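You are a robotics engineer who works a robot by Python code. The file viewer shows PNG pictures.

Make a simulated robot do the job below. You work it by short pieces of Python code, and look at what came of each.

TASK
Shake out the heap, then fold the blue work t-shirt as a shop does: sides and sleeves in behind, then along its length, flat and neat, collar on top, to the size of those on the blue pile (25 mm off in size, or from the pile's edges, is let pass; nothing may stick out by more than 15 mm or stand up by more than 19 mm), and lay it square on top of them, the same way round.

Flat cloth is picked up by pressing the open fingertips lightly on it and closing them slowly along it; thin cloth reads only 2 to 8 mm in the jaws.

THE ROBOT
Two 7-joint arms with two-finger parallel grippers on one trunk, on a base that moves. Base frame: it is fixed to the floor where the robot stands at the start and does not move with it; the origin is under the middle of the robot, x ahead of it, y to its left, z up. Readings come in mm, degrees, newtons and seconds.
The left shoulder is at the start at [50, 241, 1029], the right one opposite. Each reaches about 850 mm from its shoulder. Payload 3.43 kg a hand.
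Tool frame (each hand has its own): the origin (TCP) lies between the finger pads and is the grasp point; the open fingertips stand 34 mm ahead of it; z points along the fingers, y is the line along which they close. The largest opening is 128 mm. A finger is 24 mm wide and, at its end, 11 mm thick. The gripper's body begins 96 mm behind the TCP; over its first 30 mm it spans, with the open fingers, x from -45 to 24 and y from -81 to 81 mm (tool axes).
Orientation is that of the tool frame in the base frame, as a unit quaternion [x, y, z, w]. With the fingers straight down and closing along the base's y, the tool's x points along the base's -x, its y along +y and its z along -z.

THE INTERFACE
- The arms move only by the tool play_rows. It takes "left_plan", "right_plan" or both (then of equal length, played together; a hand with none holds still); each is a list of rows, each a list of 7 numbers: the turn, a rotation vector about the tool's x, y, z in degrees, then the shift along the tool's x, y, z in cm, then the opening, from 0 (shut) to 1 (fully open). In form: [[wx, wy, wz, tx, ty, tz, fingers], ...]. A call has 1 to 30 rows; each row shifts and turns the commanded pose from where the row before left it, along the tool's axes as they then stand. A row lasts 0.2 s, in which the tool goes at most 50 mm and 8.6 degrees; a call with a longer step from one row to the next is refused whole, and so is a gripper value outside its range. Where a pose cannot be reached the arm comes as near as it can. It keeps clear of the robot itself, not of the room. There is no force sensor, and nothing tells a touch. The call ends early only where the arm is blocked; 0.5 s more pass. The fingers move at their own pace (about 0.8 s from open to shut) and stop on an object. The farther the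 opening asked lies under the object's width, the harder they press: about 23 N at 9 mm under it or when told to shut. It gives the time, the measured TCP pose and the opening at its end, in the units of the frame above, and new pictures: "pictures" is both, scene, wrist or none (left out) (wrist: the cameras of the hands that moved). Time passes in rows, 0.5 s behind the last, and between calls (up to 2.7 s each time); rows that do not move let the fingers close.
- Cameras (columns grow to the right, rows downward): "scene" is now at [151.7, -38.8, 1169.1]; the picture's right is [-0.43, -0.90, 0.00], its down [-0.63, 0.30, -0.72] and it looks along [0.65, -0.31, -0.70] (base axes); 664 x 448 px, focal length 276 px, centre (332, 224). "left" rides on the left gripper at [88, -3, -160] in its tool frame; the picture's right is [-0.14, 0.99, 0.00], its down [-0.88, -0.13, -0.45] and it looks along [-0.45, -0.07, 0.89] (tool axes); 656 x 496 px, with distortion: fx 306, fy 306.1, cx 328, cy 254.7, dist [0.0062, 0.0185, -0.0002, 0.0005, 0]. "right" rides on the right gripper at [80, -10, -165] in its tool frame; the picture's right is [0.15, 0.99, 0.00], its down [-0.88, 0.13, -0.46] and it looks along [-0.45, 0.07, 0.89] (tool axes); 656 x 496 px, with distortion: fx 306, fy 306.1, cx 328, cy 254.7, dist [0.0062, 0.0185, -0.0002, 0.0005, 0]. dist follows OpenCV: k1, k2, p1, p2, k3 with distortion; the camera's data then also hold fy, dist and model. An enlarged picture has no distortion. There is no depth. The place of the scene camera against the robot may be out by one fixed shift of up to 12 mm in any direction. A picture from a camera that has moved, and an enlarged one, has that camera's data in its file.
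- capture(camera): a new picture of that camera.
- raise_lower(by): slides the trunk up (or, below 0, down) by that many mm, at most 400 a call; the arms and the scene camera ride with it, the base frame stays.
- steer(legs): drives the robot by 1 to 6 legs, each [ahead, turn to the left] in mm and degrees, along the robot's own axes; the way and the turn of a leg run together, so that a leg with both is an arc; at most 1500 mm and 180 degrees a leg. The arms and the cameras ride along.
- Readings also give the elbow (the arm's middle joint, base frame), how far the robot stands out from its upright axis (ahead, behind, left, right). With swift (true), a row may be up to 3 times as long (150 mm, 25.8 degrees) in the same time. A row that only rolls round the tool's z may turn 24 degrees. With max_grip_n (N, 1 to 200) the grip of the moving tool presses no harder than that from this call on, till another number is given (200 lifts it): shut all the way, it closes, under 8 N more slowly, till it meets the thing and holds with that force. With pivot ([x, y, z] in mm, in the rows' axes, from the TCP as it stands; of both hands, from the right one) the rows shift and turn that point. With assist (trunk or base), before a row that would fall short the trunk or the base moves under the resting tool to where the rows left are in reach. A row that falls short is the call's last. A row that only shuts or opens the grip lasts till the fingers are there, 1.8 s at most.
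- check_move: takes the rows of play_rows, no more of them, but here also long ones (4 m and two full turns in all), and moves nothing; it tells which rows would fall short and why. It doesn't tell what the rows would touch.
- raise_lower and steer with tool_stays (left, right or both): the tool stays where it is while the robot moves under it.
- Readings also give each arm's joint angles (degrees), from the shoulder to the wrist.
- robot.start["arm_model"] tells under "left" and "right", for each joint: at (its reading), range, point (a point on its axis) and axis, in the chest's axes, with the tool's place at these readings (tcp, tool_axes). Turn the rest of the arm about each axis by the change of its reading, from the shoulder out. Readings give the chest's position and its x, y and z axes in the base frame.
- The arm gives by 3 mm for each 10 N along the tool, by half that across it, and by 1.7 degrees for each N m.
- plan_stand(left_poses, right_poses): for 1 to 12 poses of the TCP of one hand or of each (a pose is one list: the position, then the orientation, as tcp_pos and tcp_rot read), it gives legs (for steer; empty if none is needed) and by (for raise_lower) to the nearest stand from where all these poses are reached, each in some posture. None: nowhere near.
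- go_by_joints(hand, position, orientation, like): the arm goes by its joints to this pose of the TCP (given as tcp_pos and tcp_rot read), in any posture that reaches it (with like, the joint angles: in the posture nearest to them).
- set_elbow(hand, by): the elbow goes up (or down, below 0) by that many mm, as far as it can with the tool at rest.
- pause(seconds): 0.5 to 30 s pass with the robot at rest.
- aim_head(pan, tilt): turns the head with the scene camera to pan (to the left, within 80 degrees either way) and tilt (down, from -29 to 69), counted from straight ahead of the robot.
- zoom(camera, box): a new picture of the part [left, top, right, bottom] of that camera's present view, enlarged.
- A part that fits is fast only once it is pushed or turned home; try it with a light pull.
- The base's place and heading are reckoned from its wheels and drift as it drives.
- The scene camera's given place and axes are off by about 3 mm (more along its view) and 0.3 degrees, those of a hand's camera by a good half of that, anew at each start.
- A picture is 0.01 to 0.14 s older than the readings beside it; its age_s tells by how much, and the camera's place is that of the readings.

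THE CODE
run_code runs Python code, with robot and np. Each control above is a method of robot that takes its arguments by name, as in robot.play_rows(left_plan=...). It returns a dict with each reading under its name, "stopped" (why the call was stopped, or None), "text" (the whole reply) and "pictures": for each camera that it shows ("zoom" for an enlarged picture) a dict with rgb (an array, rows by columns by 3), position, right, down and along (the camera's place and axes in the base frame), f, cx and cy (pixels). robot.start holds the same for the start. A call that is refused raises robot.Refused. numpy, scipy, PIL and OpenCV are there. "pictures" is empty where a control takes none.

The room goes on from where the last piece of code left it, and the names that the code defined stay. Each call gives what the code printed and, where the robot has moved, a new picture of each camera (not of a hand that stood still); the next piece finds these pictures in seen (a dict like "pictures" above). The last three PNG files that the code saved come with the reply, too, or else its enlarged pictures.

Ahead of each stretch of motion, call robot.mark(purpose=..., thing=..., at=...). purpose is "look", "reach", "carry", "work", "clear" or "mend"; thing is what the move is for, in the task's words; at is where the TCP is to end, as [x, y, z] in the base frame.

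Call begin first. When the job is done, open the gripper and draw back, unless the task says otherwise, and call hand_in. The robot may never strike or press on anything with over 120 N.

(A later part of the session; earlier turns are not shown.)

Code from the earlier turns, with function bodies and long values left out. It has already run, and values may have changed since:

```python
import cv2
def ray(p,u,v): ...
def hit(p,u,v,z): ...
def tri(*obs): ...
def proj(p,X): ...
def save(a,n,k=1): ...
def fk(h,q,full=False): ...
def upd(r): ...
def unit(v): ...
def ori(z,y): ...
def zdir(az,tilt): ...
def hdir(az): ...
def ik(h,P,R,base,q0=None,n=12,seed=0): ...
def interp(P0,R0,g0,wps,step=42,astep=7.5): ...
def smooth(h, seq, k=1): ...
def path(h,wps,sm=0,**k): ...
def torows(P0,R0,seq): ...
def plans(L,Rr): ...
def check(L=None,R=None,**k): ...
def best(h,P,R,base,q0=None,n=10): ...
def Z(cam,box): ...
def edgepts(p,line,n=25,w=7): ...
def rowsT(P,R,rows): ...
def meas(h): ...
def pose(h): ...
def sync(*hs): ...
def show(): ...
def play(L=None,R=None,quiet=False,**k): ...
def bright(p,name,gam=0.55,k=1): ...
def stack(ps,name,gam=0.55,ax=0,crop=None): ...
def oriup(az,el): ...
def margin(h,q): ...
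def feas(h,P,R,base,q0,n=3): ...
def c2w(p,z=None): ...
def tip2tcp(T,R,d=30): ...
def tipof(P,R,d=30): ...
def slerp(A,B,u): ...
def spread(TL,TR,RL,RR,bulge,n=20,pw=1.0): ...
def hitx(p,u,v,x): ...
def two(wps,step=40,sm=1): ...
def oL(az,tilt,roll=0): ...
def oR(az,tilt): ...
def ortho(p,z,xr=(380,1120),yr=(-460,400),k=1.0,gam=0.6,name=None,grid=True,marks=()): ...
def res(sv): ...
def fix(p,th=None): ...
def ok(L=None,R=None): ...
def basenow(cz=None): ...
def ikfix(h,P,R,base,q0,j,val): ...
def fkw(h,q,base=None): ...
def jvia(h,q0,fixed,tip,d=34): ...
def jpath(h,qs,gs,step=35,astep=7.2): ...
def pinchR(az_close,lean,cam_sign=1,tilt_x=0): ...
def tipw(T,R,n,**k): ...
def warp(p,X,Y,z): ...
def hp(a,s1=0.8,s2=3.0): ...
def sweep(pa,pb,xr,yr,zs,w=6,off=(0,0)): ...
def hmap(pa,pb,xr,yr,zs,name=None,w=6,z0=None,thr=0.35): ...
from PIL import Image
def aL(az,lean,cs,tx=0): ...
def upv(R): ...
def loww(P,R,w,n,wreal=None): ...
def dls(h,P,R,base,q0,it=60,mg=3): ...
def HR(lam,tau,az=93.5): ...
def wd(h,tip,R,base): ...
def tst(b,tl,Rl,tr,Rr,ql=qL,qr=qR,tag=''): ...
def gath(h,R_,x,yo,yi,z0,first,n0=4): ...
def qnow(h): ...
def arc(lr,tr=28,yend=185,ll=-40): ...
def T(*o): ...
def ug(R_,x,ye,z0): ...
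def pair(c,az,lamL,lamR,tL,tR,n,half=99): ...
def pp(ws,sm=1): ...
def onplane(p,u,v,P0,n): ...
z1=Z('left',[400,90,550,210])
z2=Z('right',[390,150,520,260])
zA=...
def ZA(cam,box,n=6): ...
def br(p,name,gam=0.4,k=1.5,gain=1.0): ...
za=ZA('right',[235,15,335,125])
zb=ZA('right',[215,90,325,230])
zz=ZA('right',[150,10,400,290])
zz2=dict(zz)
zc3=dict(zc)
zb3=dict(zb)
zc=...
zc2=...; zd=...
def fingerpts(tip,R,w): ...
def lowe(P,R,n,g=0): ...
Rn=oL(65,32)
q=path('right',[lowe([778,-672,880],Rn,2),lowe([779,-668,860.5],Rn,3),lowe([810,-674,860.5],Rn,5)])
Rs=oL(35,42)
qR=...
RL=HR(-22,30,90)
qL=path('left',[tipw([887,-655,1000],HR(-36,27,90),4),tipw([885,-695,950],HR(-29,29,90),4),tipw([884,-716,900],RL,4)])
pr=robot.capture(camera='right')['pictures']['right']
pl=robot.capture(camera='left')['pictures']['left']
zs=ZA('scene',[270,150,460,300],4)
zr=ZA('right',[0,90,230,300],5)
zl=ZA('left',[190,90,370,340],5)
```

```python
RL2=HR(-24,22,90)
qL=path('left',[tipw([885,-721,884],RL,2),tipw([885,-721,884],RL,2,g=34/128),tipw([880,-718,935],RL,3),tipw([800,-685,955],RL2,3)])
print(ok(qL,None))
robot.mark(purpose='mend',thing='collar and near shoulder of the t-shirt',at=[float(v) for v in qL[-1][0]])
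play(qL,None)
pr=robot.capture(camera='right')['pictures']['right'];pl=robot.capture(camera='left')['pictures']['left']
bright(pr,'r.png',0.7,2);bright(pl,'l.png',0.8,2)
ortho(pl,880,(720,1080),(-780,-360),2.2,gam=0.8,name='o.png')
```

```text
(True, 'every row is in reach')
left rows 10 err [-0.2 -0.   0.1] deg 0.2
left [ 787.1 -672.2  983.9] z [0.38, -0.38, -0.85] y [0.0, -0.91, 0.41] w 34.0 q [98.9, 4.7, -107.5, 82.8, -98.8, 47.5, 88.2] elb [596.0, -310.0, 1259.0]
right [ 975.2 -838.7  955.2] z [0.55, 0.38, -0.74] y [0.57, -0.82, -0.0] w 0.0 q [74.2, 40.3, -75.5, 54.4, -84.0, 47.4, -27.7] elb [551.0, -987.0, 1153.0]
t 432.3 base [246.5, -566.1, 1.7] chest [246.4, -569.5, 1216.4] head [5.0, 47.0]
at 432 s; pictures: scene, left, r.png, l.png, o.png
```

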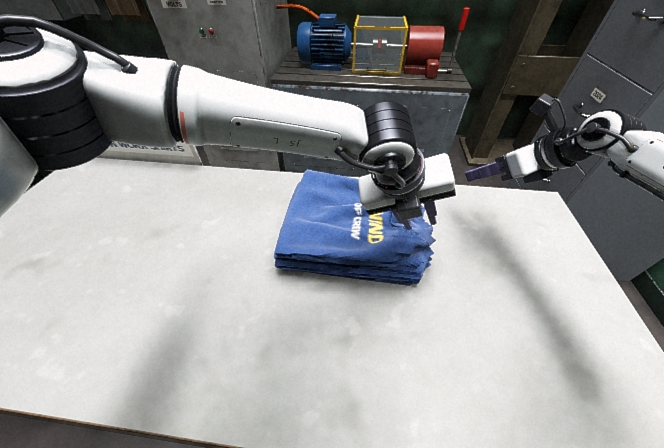

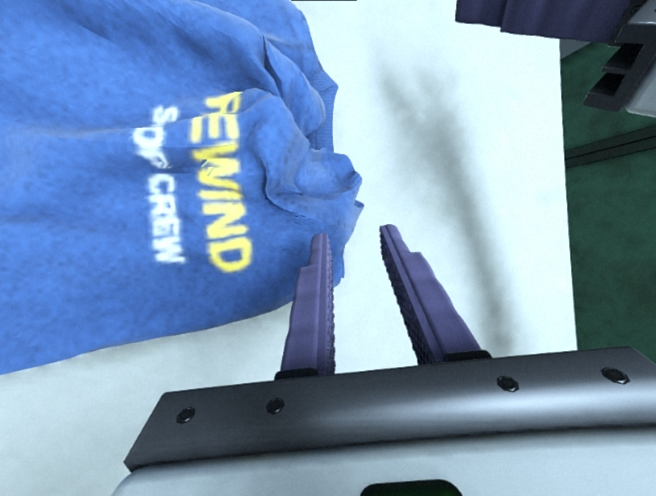

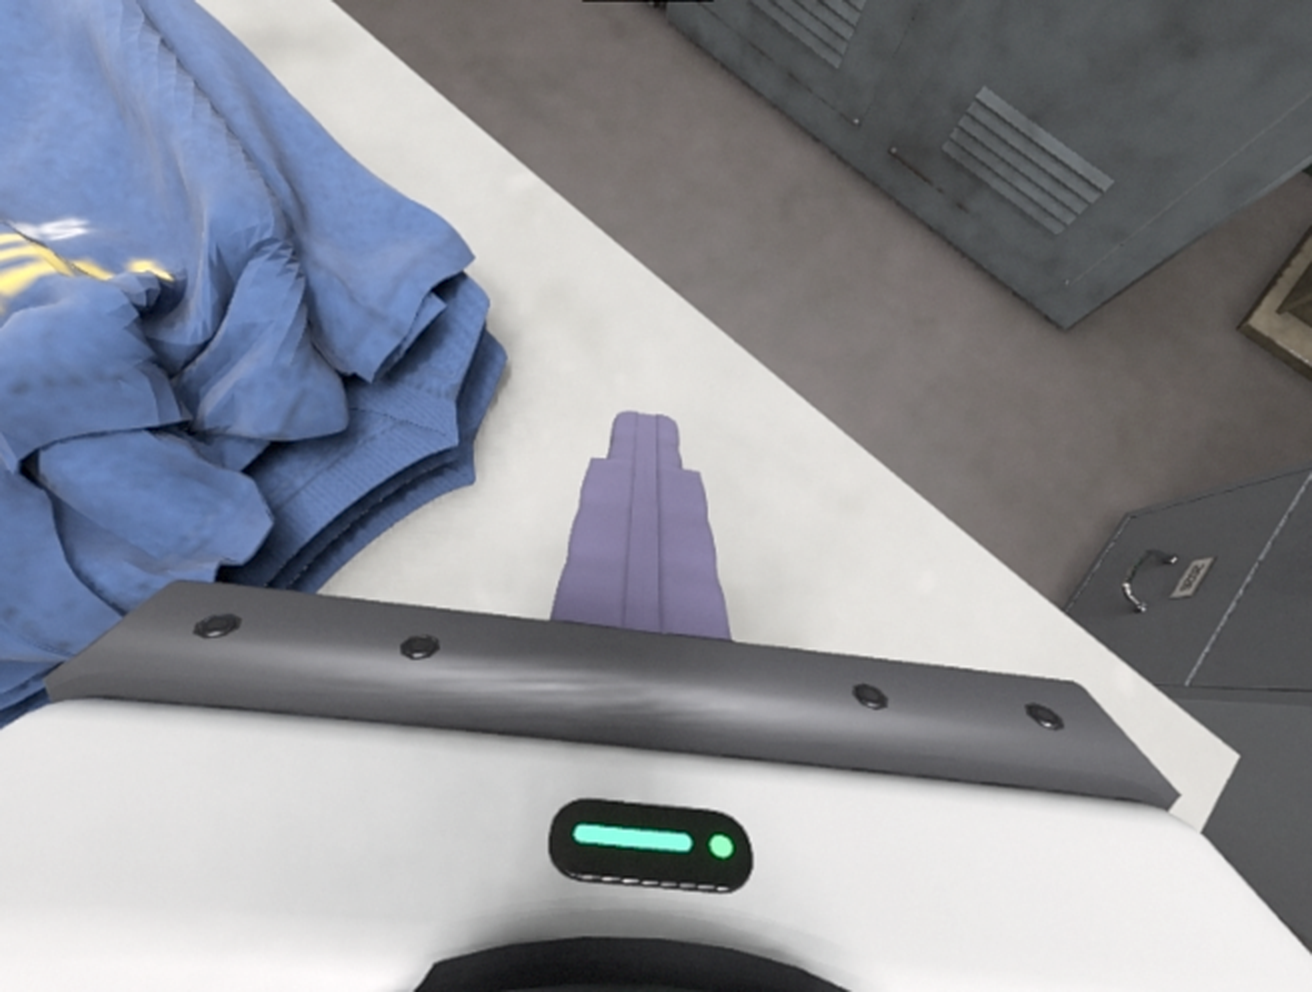

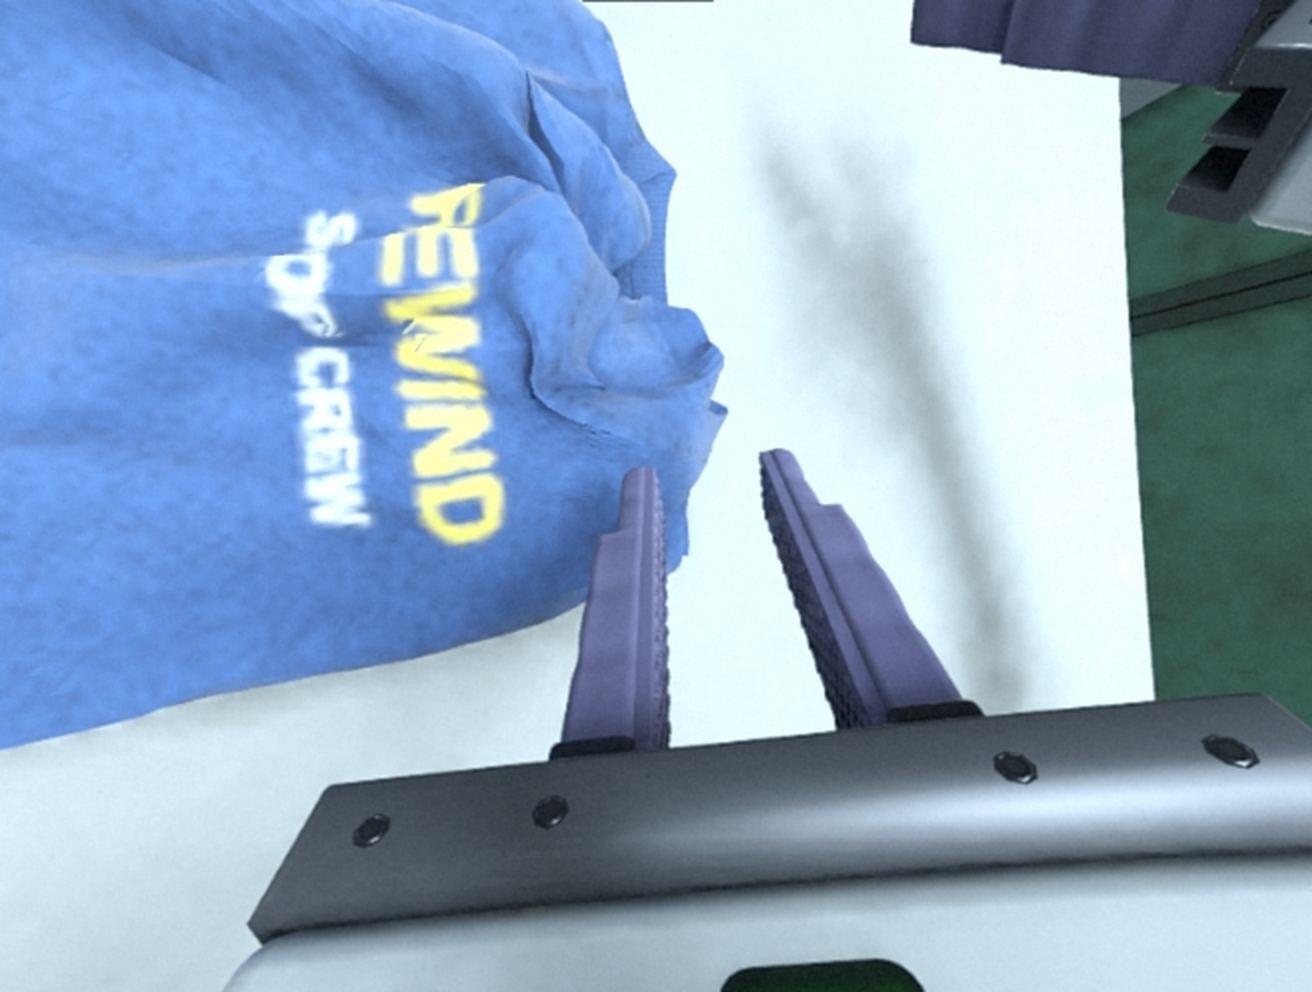

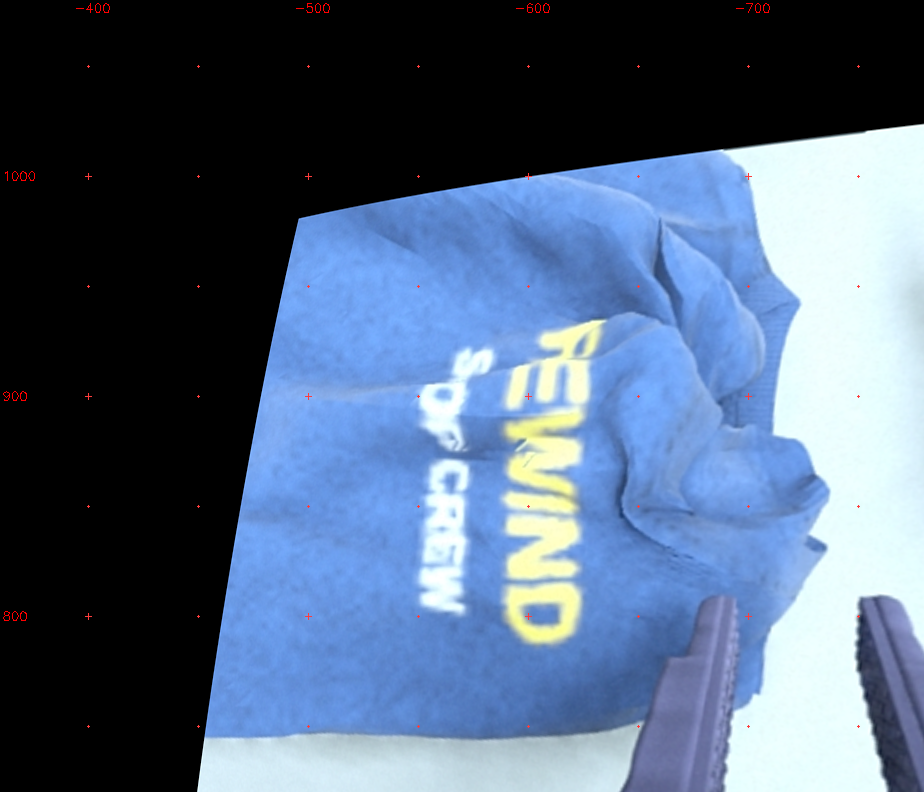

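```python
zr=ZA('right',[0,100,220,300],5);zl=ZA('left',[230,10,380,230],5)
br(zr,'r.png',0.65,2,1.15);br(zl,'l.png',0.85,2,1.0)
zs=ZA('scene',[360,200,450,290],4);br(zs,'s.png',0.7,1.5,1.0)
```

```text
at 432 s; pictures: r.png, l.png, s.png
```

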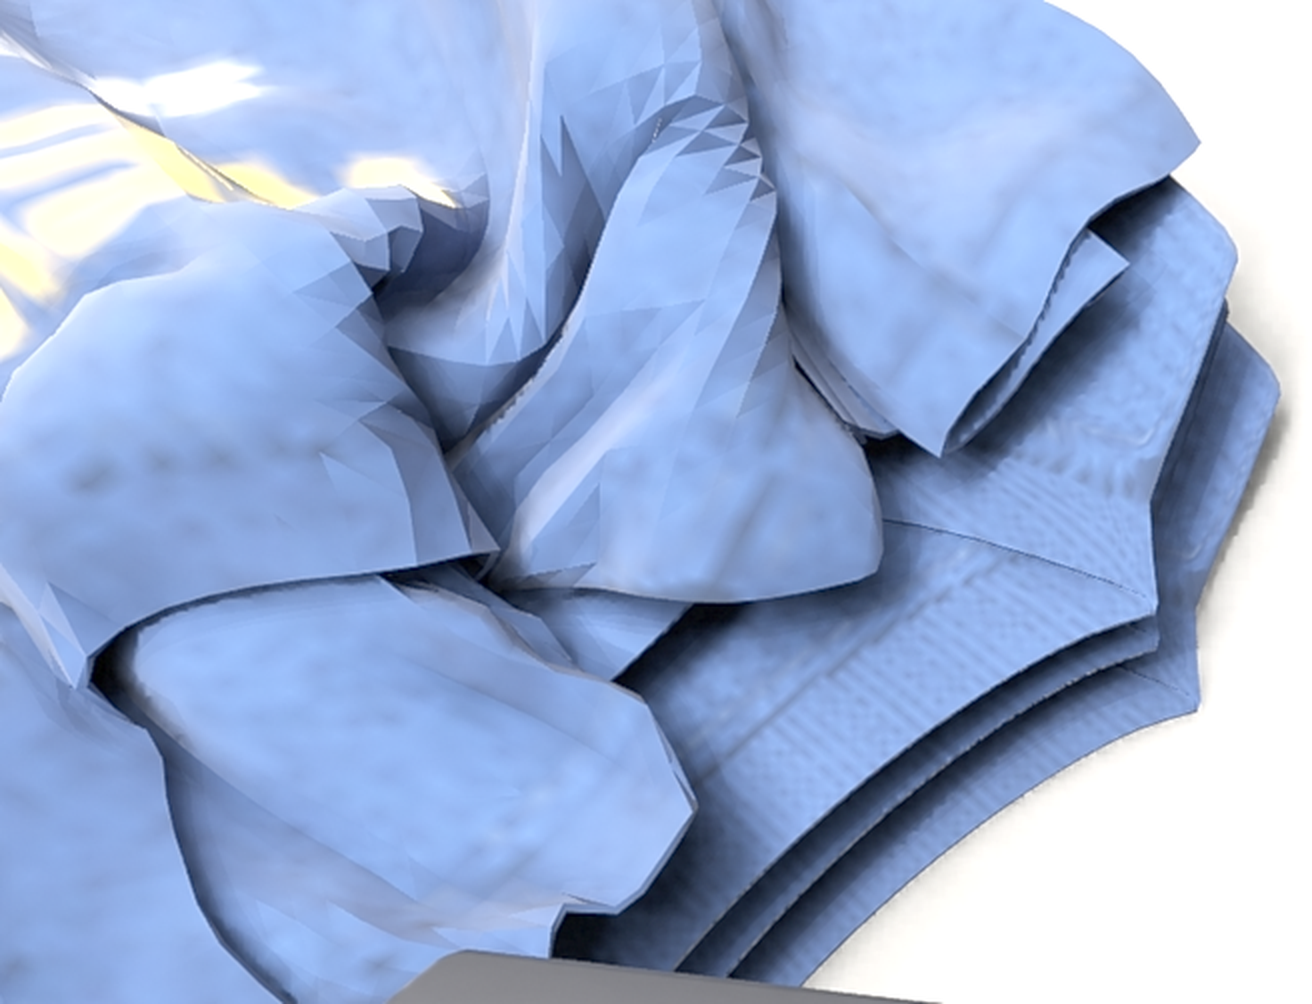

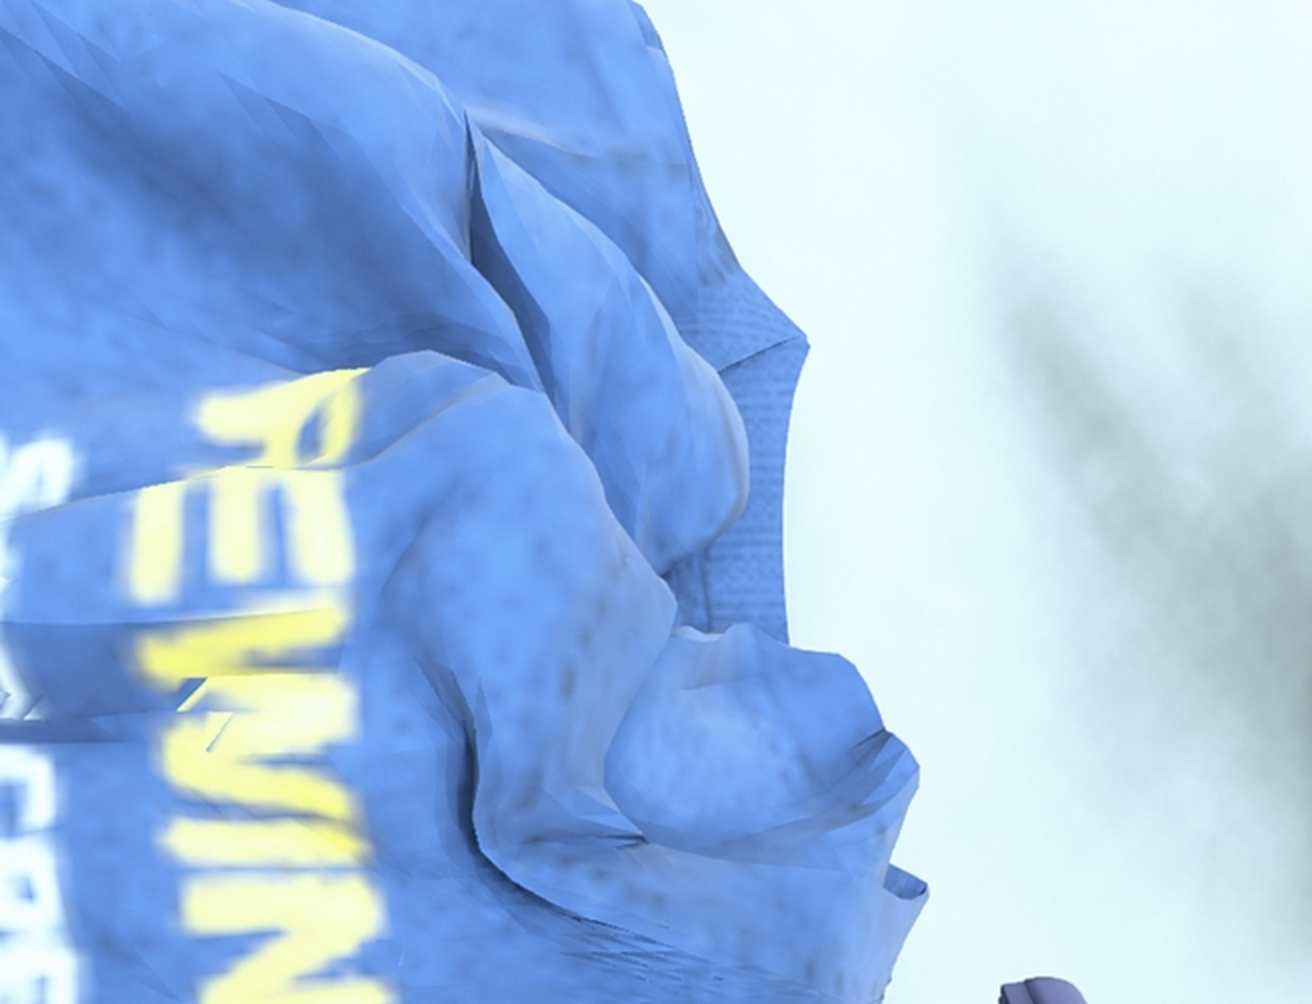

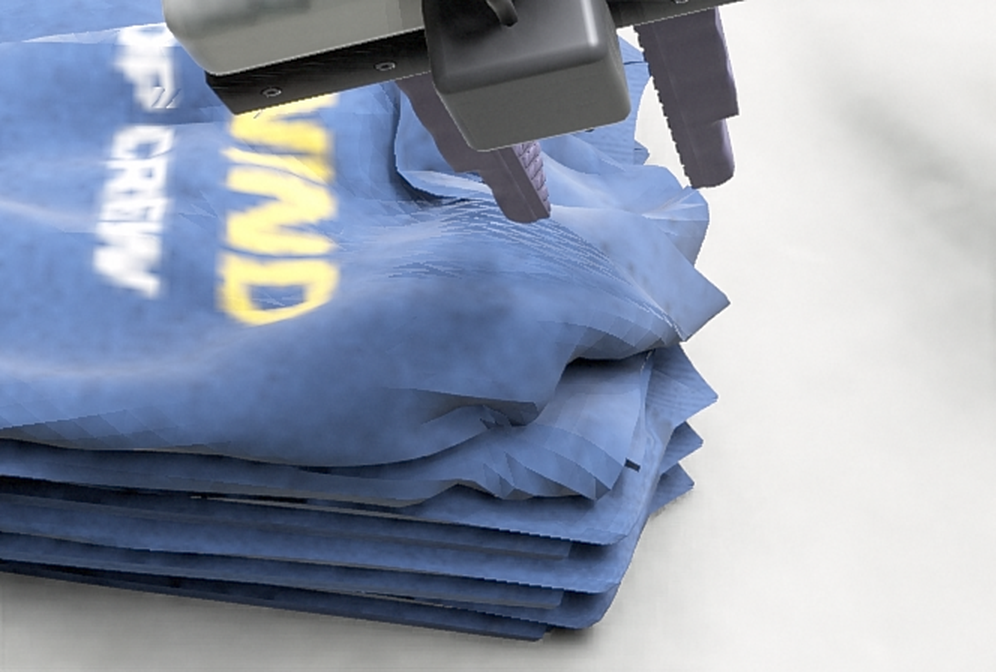

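```python
k=2
print('N far',T((zr,k,497,548),(zl,k,678,612)))
print('apex',T((zr,k,700,100),(zl,k,466,112)))
for b in [(745,500),(748,460),(735,410)]:
  for a in [(878,570),(880,520),(870,465)]: print(a,b,T((zr,k,*a),(zl,k,*b)))
print('seam a',T((zr,k,790,480),(zl,k,690,345)),'seam b',T((zr,k,700,598),(zl,k,662,575)))
print('band front',T((zr,k,82,688),(zl,k,645,842)),'band back',T((zr,k,697,805),(zl,k,888,732)),T((zr,k,640,697),(zl,k,842,654)))
import os,glob
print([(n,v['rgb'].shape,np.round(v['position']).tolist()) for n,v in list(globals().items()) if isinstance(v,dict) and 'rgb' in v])
print(sorted(glob.glob('*.png'),key=os.path.getmtime)[-40:])
```

```text
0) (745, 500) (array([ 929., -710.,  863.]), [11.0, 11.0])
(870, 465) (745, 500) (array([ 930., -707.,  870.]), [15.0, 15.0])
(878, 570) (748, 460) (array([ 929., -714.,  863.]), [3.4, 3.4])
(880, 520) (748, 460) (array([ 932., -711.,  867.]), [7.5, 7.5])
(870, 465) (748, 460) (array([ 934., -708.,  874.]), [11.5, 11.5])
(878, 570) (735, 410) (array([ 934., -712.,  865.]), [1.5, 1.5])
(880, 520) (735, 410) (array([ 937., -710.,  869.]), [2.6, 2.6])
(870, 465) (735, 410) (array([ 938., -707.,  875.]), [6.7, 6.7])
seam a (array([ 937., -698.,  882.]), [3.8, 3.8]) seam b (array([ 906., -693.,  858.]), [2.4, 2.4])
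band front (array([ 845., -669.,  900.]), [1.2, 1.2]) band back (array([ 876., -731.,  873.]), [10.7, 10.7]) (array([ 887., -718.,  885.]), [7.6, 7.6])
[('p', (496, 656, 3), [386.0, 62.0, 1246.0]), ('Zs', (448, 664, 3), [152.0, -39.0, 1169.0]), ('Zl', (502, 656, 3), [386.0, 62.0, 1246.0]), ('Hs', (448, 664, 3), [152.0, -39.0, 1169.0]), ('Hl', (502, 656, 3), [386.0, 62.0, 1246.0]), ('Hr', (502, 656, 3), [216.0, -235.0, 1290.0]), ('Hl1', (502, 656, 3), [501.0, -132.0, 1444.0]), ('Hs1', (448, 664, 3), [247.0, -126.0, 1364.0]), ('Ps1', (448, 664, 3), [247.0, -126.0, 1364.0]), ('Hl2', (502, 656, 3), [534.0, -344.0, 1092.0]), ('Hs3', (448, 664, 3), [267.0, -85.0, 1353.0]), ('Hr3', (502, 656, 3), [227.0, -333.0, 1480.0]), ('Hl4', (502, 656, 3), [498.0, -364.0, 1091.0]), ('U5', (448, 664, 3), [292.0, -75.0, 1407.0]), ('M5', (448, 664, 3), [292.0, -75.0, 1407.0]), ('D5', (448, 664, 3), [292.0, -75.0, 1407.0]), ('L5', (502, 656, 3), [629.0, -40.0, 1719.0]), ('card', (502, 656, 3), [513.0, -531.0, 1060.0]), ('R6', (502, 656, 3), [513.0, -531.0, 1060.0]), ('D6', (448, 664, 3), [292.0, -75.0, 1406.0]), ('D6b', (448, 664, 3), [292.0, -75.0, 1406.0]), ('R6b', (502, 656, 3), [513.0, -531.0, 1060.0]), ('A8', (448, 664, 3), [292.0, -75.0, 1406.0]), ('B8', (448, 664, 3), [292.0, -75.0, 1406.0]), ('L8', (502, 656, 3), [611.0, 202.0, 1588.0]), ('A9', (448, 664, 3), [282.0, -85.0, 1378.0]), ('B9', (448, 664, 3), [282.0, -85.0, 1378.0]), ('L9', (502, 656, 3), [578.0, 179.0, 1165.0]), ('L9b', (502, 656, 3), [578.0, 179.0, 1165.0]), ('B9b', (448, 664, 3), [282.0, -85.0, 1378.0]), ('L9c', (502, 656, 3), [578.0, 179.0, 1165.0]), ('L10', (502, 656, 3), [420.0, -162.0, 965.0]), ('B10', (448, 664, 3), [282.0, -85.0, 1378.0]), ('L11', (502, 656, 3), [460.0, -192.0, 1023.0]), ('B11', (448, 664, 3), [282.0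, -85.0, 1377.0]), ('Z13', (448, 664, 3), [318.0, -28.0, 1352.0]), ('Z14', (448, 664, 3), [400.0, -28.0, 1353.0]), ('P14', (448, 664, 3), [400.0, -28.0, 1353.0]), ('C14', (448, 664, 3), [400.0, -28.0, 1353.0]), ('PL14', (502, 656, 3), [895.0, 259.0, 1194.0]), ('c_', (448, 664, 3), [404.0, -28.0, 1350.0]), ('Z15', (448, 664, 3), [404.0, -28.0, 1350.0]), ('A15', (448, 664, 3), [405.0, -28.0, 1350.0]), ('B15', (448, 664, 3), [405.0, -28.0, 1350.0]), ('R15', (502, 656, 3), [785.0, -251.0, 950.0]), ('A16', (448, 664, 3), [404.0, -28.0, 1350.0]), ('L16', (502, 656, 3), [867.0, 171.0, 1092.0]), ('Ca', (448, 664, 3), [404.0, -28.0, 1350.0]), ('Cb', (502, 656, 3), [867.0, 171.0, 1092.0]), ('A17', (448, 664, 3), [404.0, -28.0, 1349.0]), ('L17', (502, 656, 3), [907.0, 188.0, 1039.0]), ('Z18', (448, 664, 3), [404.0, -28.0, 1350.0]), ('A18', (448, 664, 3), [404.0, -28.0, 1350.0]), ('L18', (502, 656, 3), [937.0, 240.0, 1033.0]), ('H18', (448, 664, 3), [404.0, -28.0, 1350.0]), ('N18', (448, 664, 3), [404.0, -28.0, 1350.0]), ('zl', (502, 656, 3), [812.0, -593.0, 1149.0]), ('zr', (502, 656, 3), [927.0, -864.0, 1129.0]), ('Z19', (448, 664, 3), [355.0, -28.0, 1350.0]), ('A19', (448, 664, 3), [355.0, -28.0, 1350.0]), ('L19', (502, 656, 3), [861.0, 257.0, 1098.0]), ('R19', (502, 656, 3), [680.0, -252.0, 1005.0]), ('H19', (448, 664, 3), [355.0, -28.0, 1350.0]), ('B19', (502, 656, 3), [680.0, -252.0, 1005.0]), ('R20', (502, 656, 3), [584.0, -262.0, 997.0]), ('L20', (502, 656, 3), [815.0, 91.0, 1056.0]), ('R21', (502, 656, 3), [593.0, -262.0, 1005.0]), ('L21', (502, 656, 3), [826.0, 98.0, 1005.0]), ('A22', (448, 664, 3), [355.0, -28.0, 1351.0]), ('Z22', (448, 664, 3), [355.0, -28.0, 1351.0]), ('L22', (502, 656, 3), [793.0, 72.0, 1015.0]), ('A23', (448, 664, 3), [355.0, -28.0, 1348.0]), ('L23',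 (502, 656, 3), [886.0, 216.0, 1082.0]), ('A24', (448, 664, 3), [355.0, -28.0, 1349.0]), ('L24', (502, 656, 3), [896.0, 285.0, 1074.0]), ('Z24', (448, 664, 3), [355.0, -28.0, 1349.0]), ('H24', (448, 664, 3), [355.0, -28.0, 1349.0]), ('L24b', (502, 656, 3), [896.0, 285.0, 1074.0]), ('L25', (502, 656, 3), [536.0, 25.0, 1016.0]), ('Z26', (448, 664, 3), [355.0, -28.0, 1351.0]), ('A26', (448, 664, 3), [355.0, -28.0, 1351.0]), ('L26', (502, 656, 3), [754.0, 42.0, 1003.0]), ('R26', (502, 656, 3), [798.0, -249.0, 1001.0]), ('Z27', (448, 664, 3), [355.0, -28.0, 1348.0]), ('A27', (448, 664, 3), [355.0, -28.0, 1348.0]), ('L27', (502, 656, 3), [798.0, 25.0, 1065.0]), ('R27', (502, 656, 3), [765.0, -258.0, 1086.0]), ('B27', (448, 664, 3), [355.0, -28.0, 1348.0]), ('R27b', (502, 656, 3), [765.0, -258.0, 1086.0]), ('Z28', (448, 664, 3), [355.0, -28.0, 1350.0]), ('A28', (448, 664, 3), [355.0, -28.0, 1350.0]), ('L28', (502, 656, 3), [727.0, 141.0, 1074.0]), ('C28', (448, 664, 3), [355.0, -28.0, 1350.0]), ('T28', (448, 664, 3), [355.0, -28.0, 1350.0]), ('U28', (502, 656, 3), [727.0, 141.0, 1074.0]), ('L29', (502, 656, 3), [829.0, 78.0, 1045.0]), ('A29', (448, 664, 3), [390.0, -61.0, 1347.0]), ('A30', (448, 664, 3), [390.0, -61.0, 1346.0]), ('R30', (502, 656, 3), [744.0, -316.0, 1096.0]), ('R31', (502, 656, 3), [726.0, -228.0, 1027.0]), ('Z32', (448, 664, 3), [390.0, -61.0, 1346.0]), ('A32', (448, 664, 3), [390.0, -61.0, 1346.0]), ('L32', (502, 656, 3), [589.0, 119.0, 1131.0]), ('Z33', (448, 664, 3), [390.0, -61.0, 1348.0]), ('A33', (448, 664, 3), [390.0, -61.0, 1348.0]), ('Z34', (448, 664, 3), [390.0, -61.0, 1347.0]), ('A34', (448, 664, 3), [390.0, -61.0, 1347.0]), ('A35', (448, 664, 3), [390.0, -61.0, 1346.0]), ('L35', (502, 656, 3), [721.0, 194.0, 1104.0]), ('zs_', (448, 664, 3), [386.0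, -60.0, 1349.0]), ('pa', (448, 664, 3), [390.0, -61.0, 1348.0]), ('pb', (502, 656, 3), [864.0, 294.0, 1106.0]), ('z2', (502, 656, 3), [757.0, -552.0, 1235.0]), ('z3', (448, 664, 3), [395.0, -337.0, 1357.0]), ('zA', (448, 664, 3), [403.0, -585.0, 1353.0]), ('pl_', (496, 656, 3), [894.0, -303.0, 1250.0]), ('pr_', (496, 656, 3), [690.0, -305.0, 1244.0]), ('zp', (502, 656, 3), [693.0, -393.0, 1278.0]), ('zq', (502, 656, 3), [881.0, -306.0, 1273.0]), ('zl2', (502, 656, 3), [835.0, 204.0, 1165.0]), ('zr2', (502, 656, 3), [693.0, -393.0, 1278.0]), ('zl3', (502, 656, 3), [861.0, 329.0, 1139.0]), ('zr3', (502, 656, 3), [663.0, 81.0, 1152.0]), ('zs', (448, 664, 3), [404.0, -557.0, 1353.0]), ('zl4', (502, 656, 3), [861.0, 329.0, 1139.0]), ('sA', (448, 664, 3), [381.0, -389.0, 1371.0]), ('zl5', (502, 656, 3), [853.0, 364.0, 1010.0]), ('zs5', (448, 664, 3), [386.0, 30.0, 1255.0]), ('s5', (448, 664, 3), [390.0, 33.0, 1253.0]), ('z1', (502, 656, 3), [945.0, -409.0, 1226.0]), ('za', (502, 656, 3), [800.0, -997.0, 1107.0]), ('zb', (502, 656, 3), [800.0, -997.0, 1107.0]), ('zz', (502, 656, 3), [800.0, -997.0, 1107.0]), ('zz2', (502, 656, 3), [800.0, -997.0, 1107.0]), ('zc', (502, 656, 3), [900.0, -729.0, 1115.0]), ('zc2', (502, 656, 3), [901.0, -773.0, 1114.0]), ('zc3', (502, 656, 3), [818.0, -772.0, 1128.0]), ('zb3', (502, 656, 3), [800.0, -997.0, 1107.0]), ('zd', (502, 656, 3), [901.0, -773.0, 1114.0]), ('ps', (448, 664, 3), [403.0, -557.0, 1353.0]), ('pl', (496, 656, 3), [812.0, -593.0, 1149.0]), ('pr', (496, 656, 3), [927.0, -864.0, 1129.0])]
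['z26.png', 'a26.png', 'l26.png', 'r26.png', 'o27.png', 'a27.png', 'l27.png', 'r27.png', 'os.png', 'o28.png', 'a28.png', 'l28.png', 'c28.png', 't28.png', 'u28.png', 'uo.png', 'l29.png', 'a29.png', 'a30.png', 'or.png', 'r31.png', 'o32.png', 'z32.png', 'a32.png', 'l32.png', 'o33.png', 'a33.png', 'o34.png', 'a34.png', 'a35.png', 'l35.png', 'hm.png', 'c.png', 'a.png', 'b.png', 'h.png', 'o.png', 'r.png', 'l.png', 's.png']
at 432 s; pictures: none, as the robot has not moved
```

```python
def sheet(ps,name,gam=0.65,gain=1.1):
    ims=[np.clip(255*(gain*np.array(p['rgb'],float)/255.)**gam,0,255).astype(np.uint8) for p in ps]
    ims=[cv2.resize(i,(656,502)) for i in ims]
    while len(ims)%2: ims.append(np.zeros_like(ims[0]))
    Image.fromarray(np.vstack([np.hstack(ims[i:i+2]) for i in range(0,len(ims),2)])).save(name)
sheet([za,zb,zz,zz2],'a.png');sheet([zc,zc2,zc3,zd],'b.png');sheet([z1,z2,zb3,zA],'c.png')
```

```text
at 432 s; pictures: a.png, b.png, c.png
```

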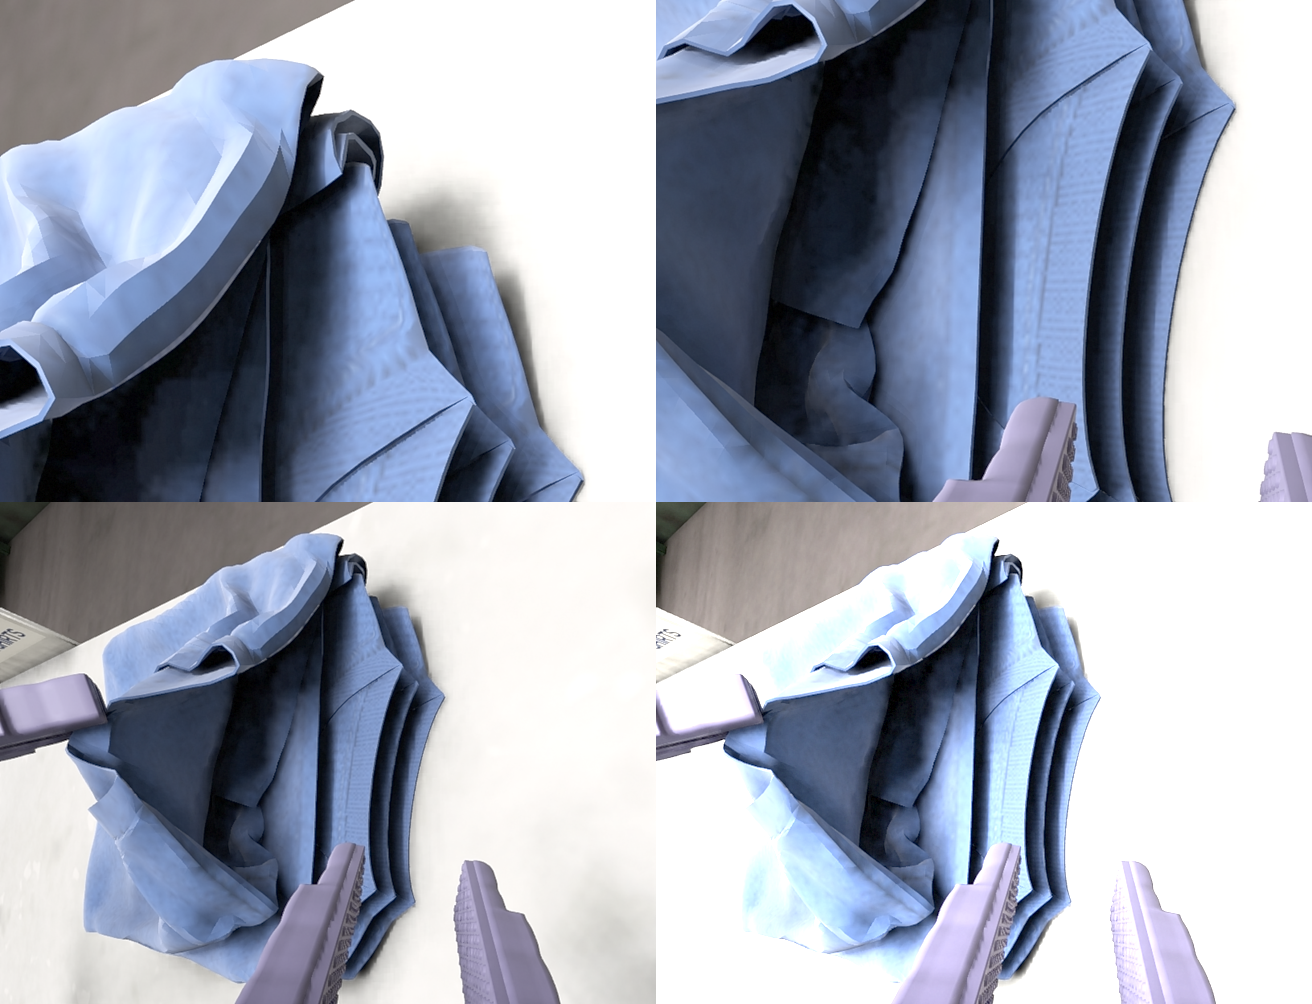

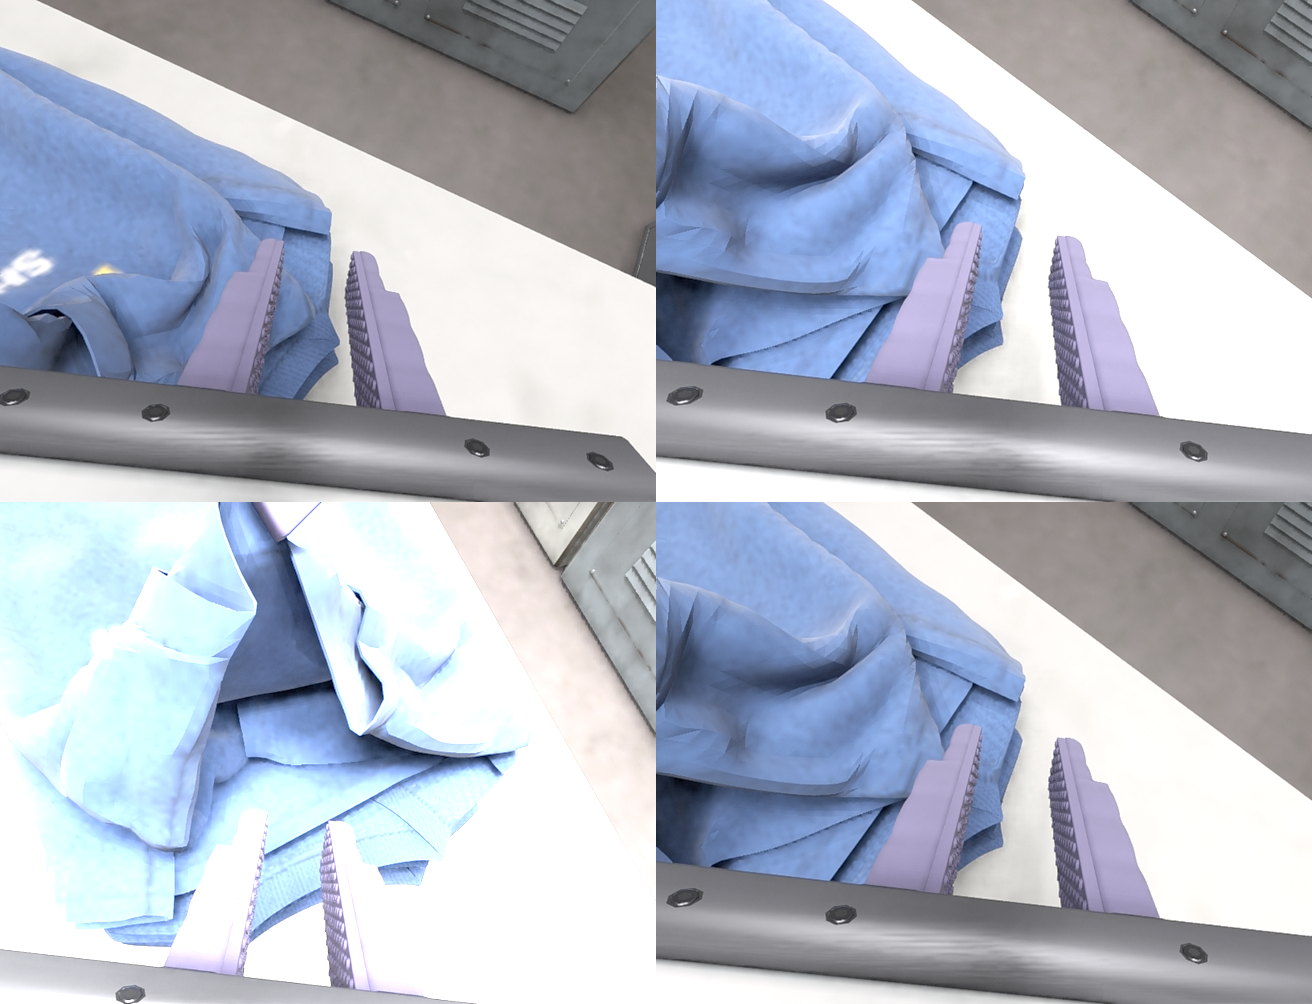

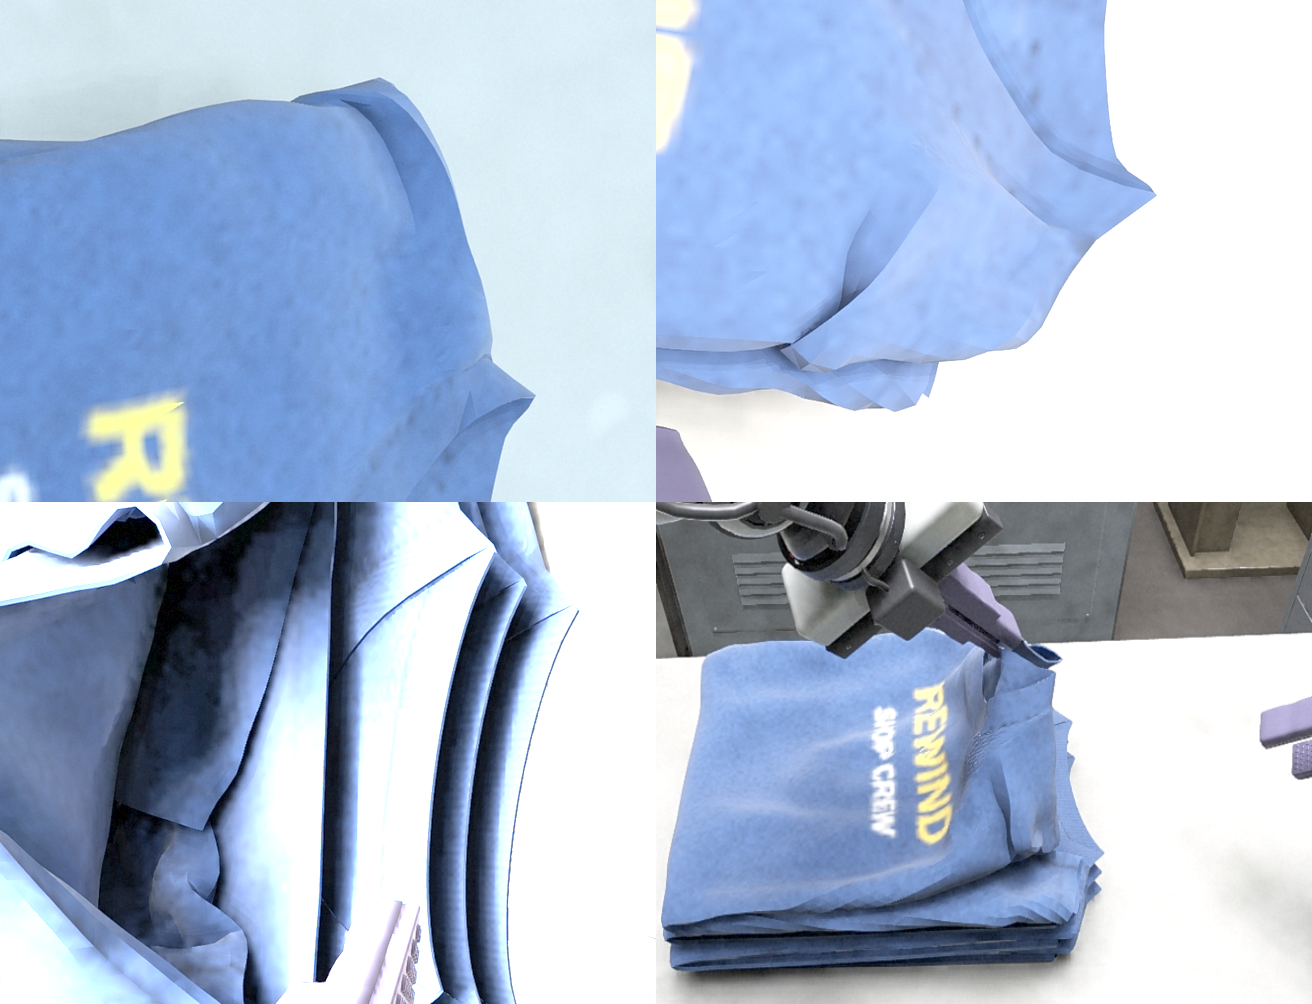

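```python
print('N far',T((zr,k,497,548),(zl,k,678,612)))
print('apex',T((zr,k,700,100),(zl,k,466,112)))
print('ridge1',T((zr,k,320,225),(zl,k,545,393)),T((zr,k,385,335),(zl,k,578,440)),T((zr,k,440,440),(zl,k,610,510)))
print('ridge0',T((zr,k,400,186),(zl,k,428,351)))
print('back band',T((zr,k,640,697),(zl,k,842,654)),T((zr,k,697,805),(zl,k,888,732)),T((zr,k,697,805),(zl,k,842,654)),T((zr,k,613,912),(zl,k,918,768)))
print('near N',T((fix(zs),1.5,730,303),(zl,k,928,890)))
zr2=ZA('right',[30,150,130,260],6);zl2=ZA('left',[265,80,345,190],6)
br(zr2,'r.png',0.6,2,1.15);br(zl2,'l.png',0.85,2,1.0)
```

```text
N far (array([ 892., -684.,  888.]), [4.2, 4.2])
apex (array([ 967., -654.,  903.]), [0.0, 0.0])
ridge1 (array([ 913., -655.,  923.]), [1.5, 1.5]) (array([ 909., -663.,  912.]), [0.2, 0.2]) (array([ 902., -671.,  899.]), [0.1, 0.1])
ridge0 (array([ 926., -641.,  908.]), [0.3, 0.3])
back band (array([ 887., -718.,  885.]), [7.6, 7.6]) (array([ 876., -731.,  873.]), [10.7, 10.7]) (array([ 884., -727.,  870.]), [1.3, 1.3]) (array([ 862., -736.,  877.]), [5.6, 5.6])
near N (array([ 832., -743.,  868.]), [0.2, 0.2])
at 432 s; pictures: r.png, l.png
```

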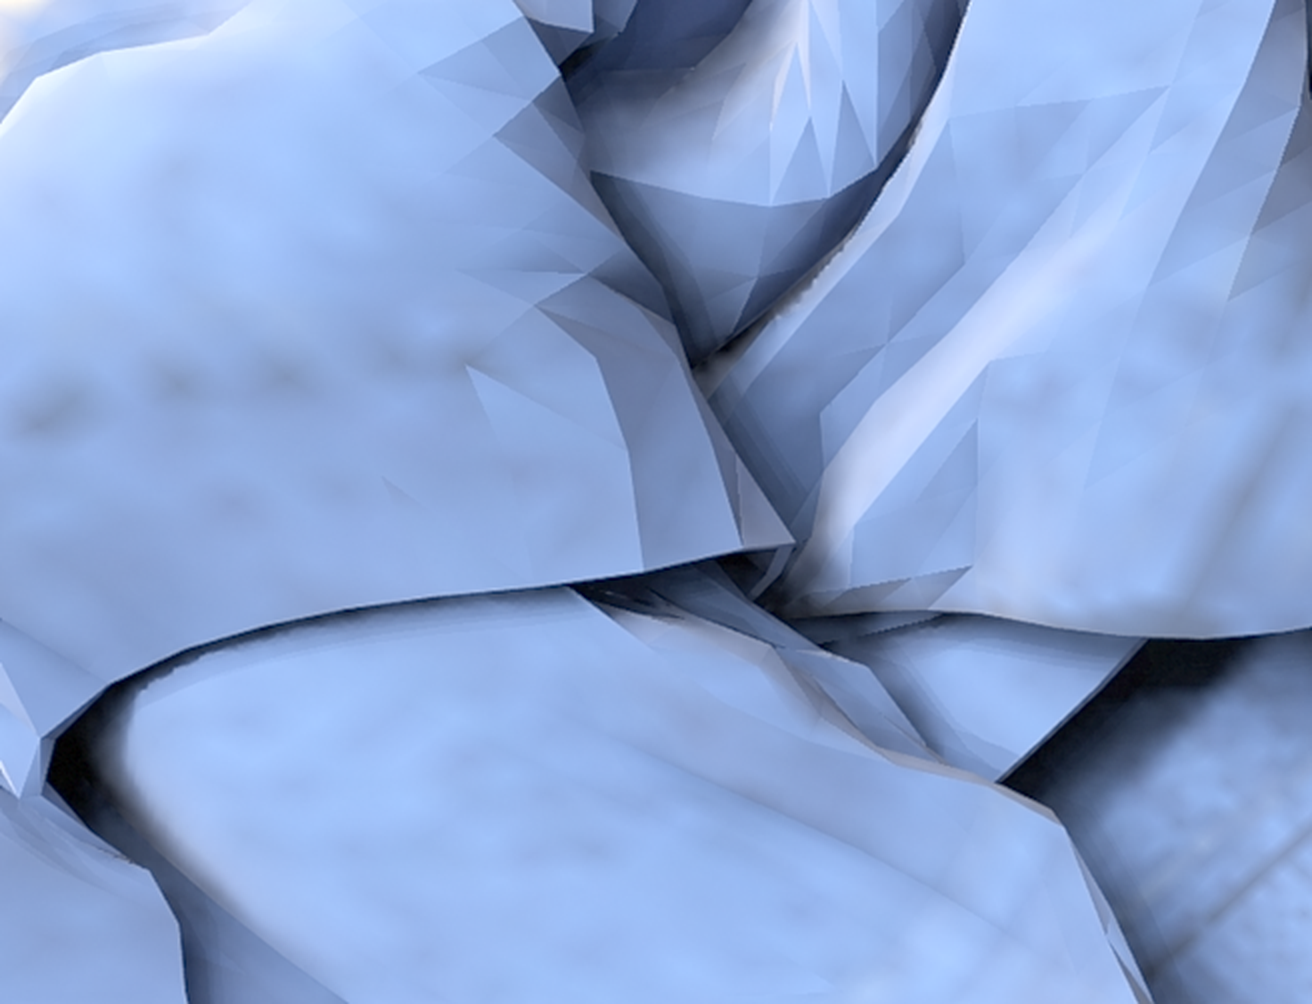

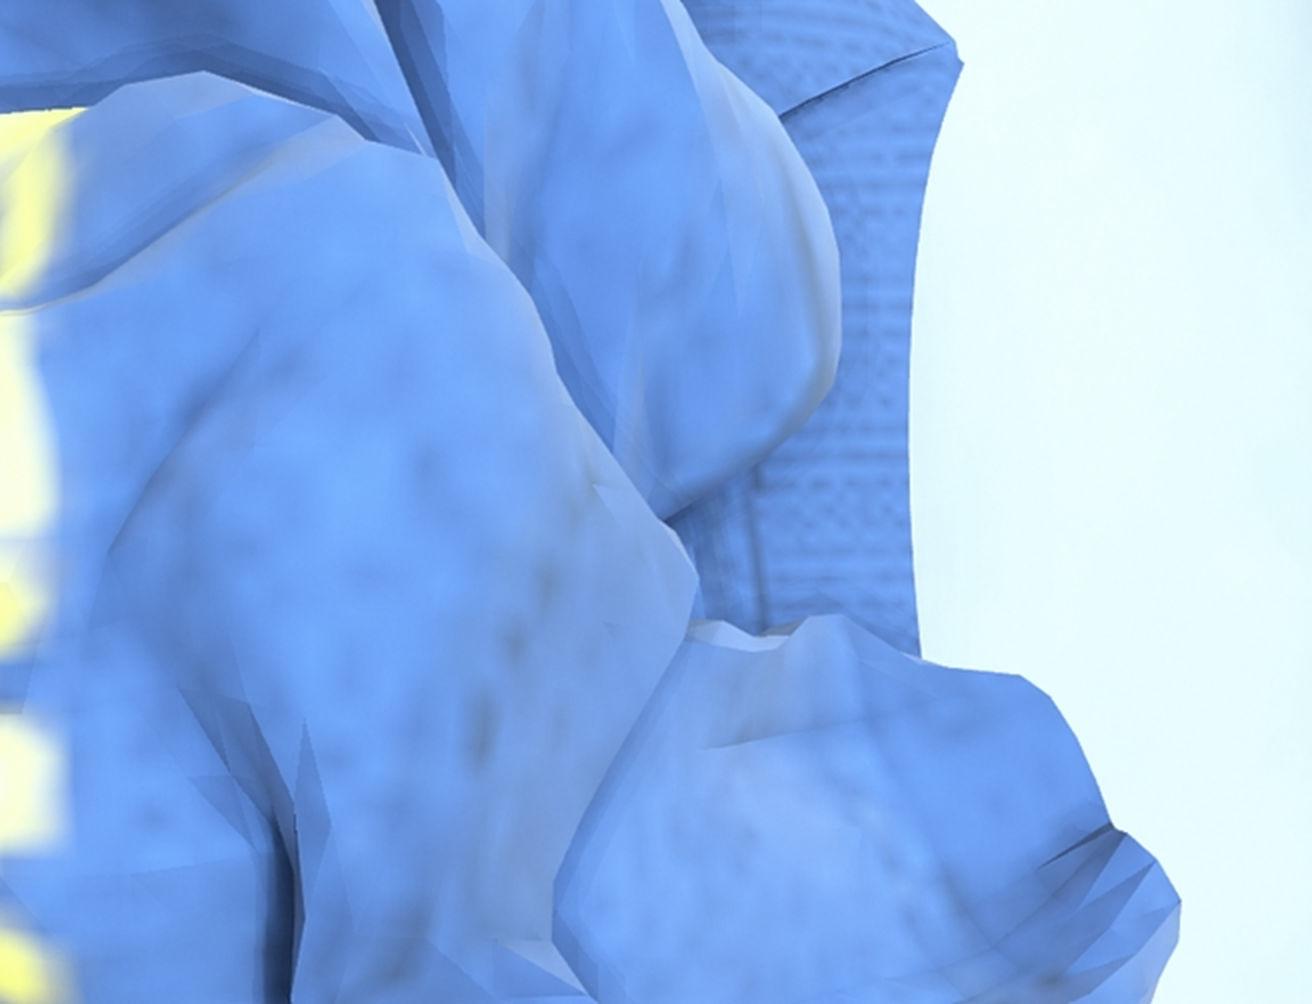

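```python
def curve_match(pa,ka,ptsa,pb,kb,polyb):
    polyb=np.array(polyb,float);dense=np.vstack([np.linspace(polyb[i],polyb[i+1],15) for i in range(len(polyb)-1)])
    for a in ptsa:
        res=[(tri((pa,a[0]/ka,a[1]/ka),(pb,b[0]/kb,b[1]/kb)),b) for b in dense]
        (X_,e),b=min(res,key=lambda r:max(r[0][1]));print(a,b.round(),X_.round(1),e)
curve_match(zl2,2,[(665,518),(710,495),(750,470),(820,400),(840,300),(830,220)],zr,2,[(490,590),(560,590),(620,595),(720,603),(800,592),(878,570),(882,520)])
print('front band');curve_match(zl2,2,[(697,580),(688,630),(640,710),(590,810),(555,880)],zr2,2,[(793,543),(640,572),(450,597),(340,612),(200,648),(110,688),(45,738)])
print('back band');curve_match(zl2,2,[(722,620),(765,636),(830,616),(920,660),(1025,677)],zr2,2,[(715,560),(790,620),(865,665),(930,750),(1000,783),(1060,822),(1150,975)])
Rq=HR(20,10,60);print(Rq.as_matrix().round(2).T)
q=path('right',[loww([915,-730,925],Rq,32,10)]);print(ok(None,q))
```

```text
(665, 518) [611. 594.] [ 900.2 -688.8  870.9] [0.0, 0.0]
(710, 495) [611. 594.] [ 900.7 -692.2  875.9] [0.0, 0.0]
(750, 470) [620. 595.] [ 901.9 -695.5  879.3] [0.1, 0.1]
(820, 400) [699. 601.] [ 909.3 -704.4  878.1] [0.0, 0.0]
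(840, 300) [806. 590.] [ 921.9 -710.9  871.2] [0.0, 0.0]
(830, 220) [878. 570.] [ 932.4 -713.4  865.4] [0.1, 0.1]
front band
(697, 580) [626. 574.] [ 886.2 -682.2  896.8] [0.1, 0.1]
(688, 630) [531. 586.] [ 881.  -679.8  899.2] [0.0, 0.0]
(640, 710) [419. 601.] [ 874.2 -674.4  898.6] [0.1, 0.1]
(590, 810) [270. 630.] [ 865.4 -668.4  898.7] [0.1, 0.1]
(555, 880) [187. 654.] [ 859.6 -664.6  897.4] [0.0, 0.0]
back band
(722, 620) [911. 726.] [ 889.1 -692.6  873.3] [0.0, 0.0]
(765, 636) [1039.  808.] [ 890.1 -700.6  863.7] [0.0, 0.0]
(830, 616) [1066.  833.] [ 890.8 -706.7  867.7] [0.0, 0.0]
(920, 660) [1137.  953.] [ 886.9 -717.9  864. ] [0.0, 0.0]
(1025, 677) [1150.  975.] [ 885.1 -725.5  871.7] [2.6, 2.6]
[[ 0.8 -0.5  0.2]
 [-0.5 -0.8 -0.3]
 [ 0.3  0.2 -0.9]]
(True, 'every row is in reach')
at 432 s; pictures: scene
```

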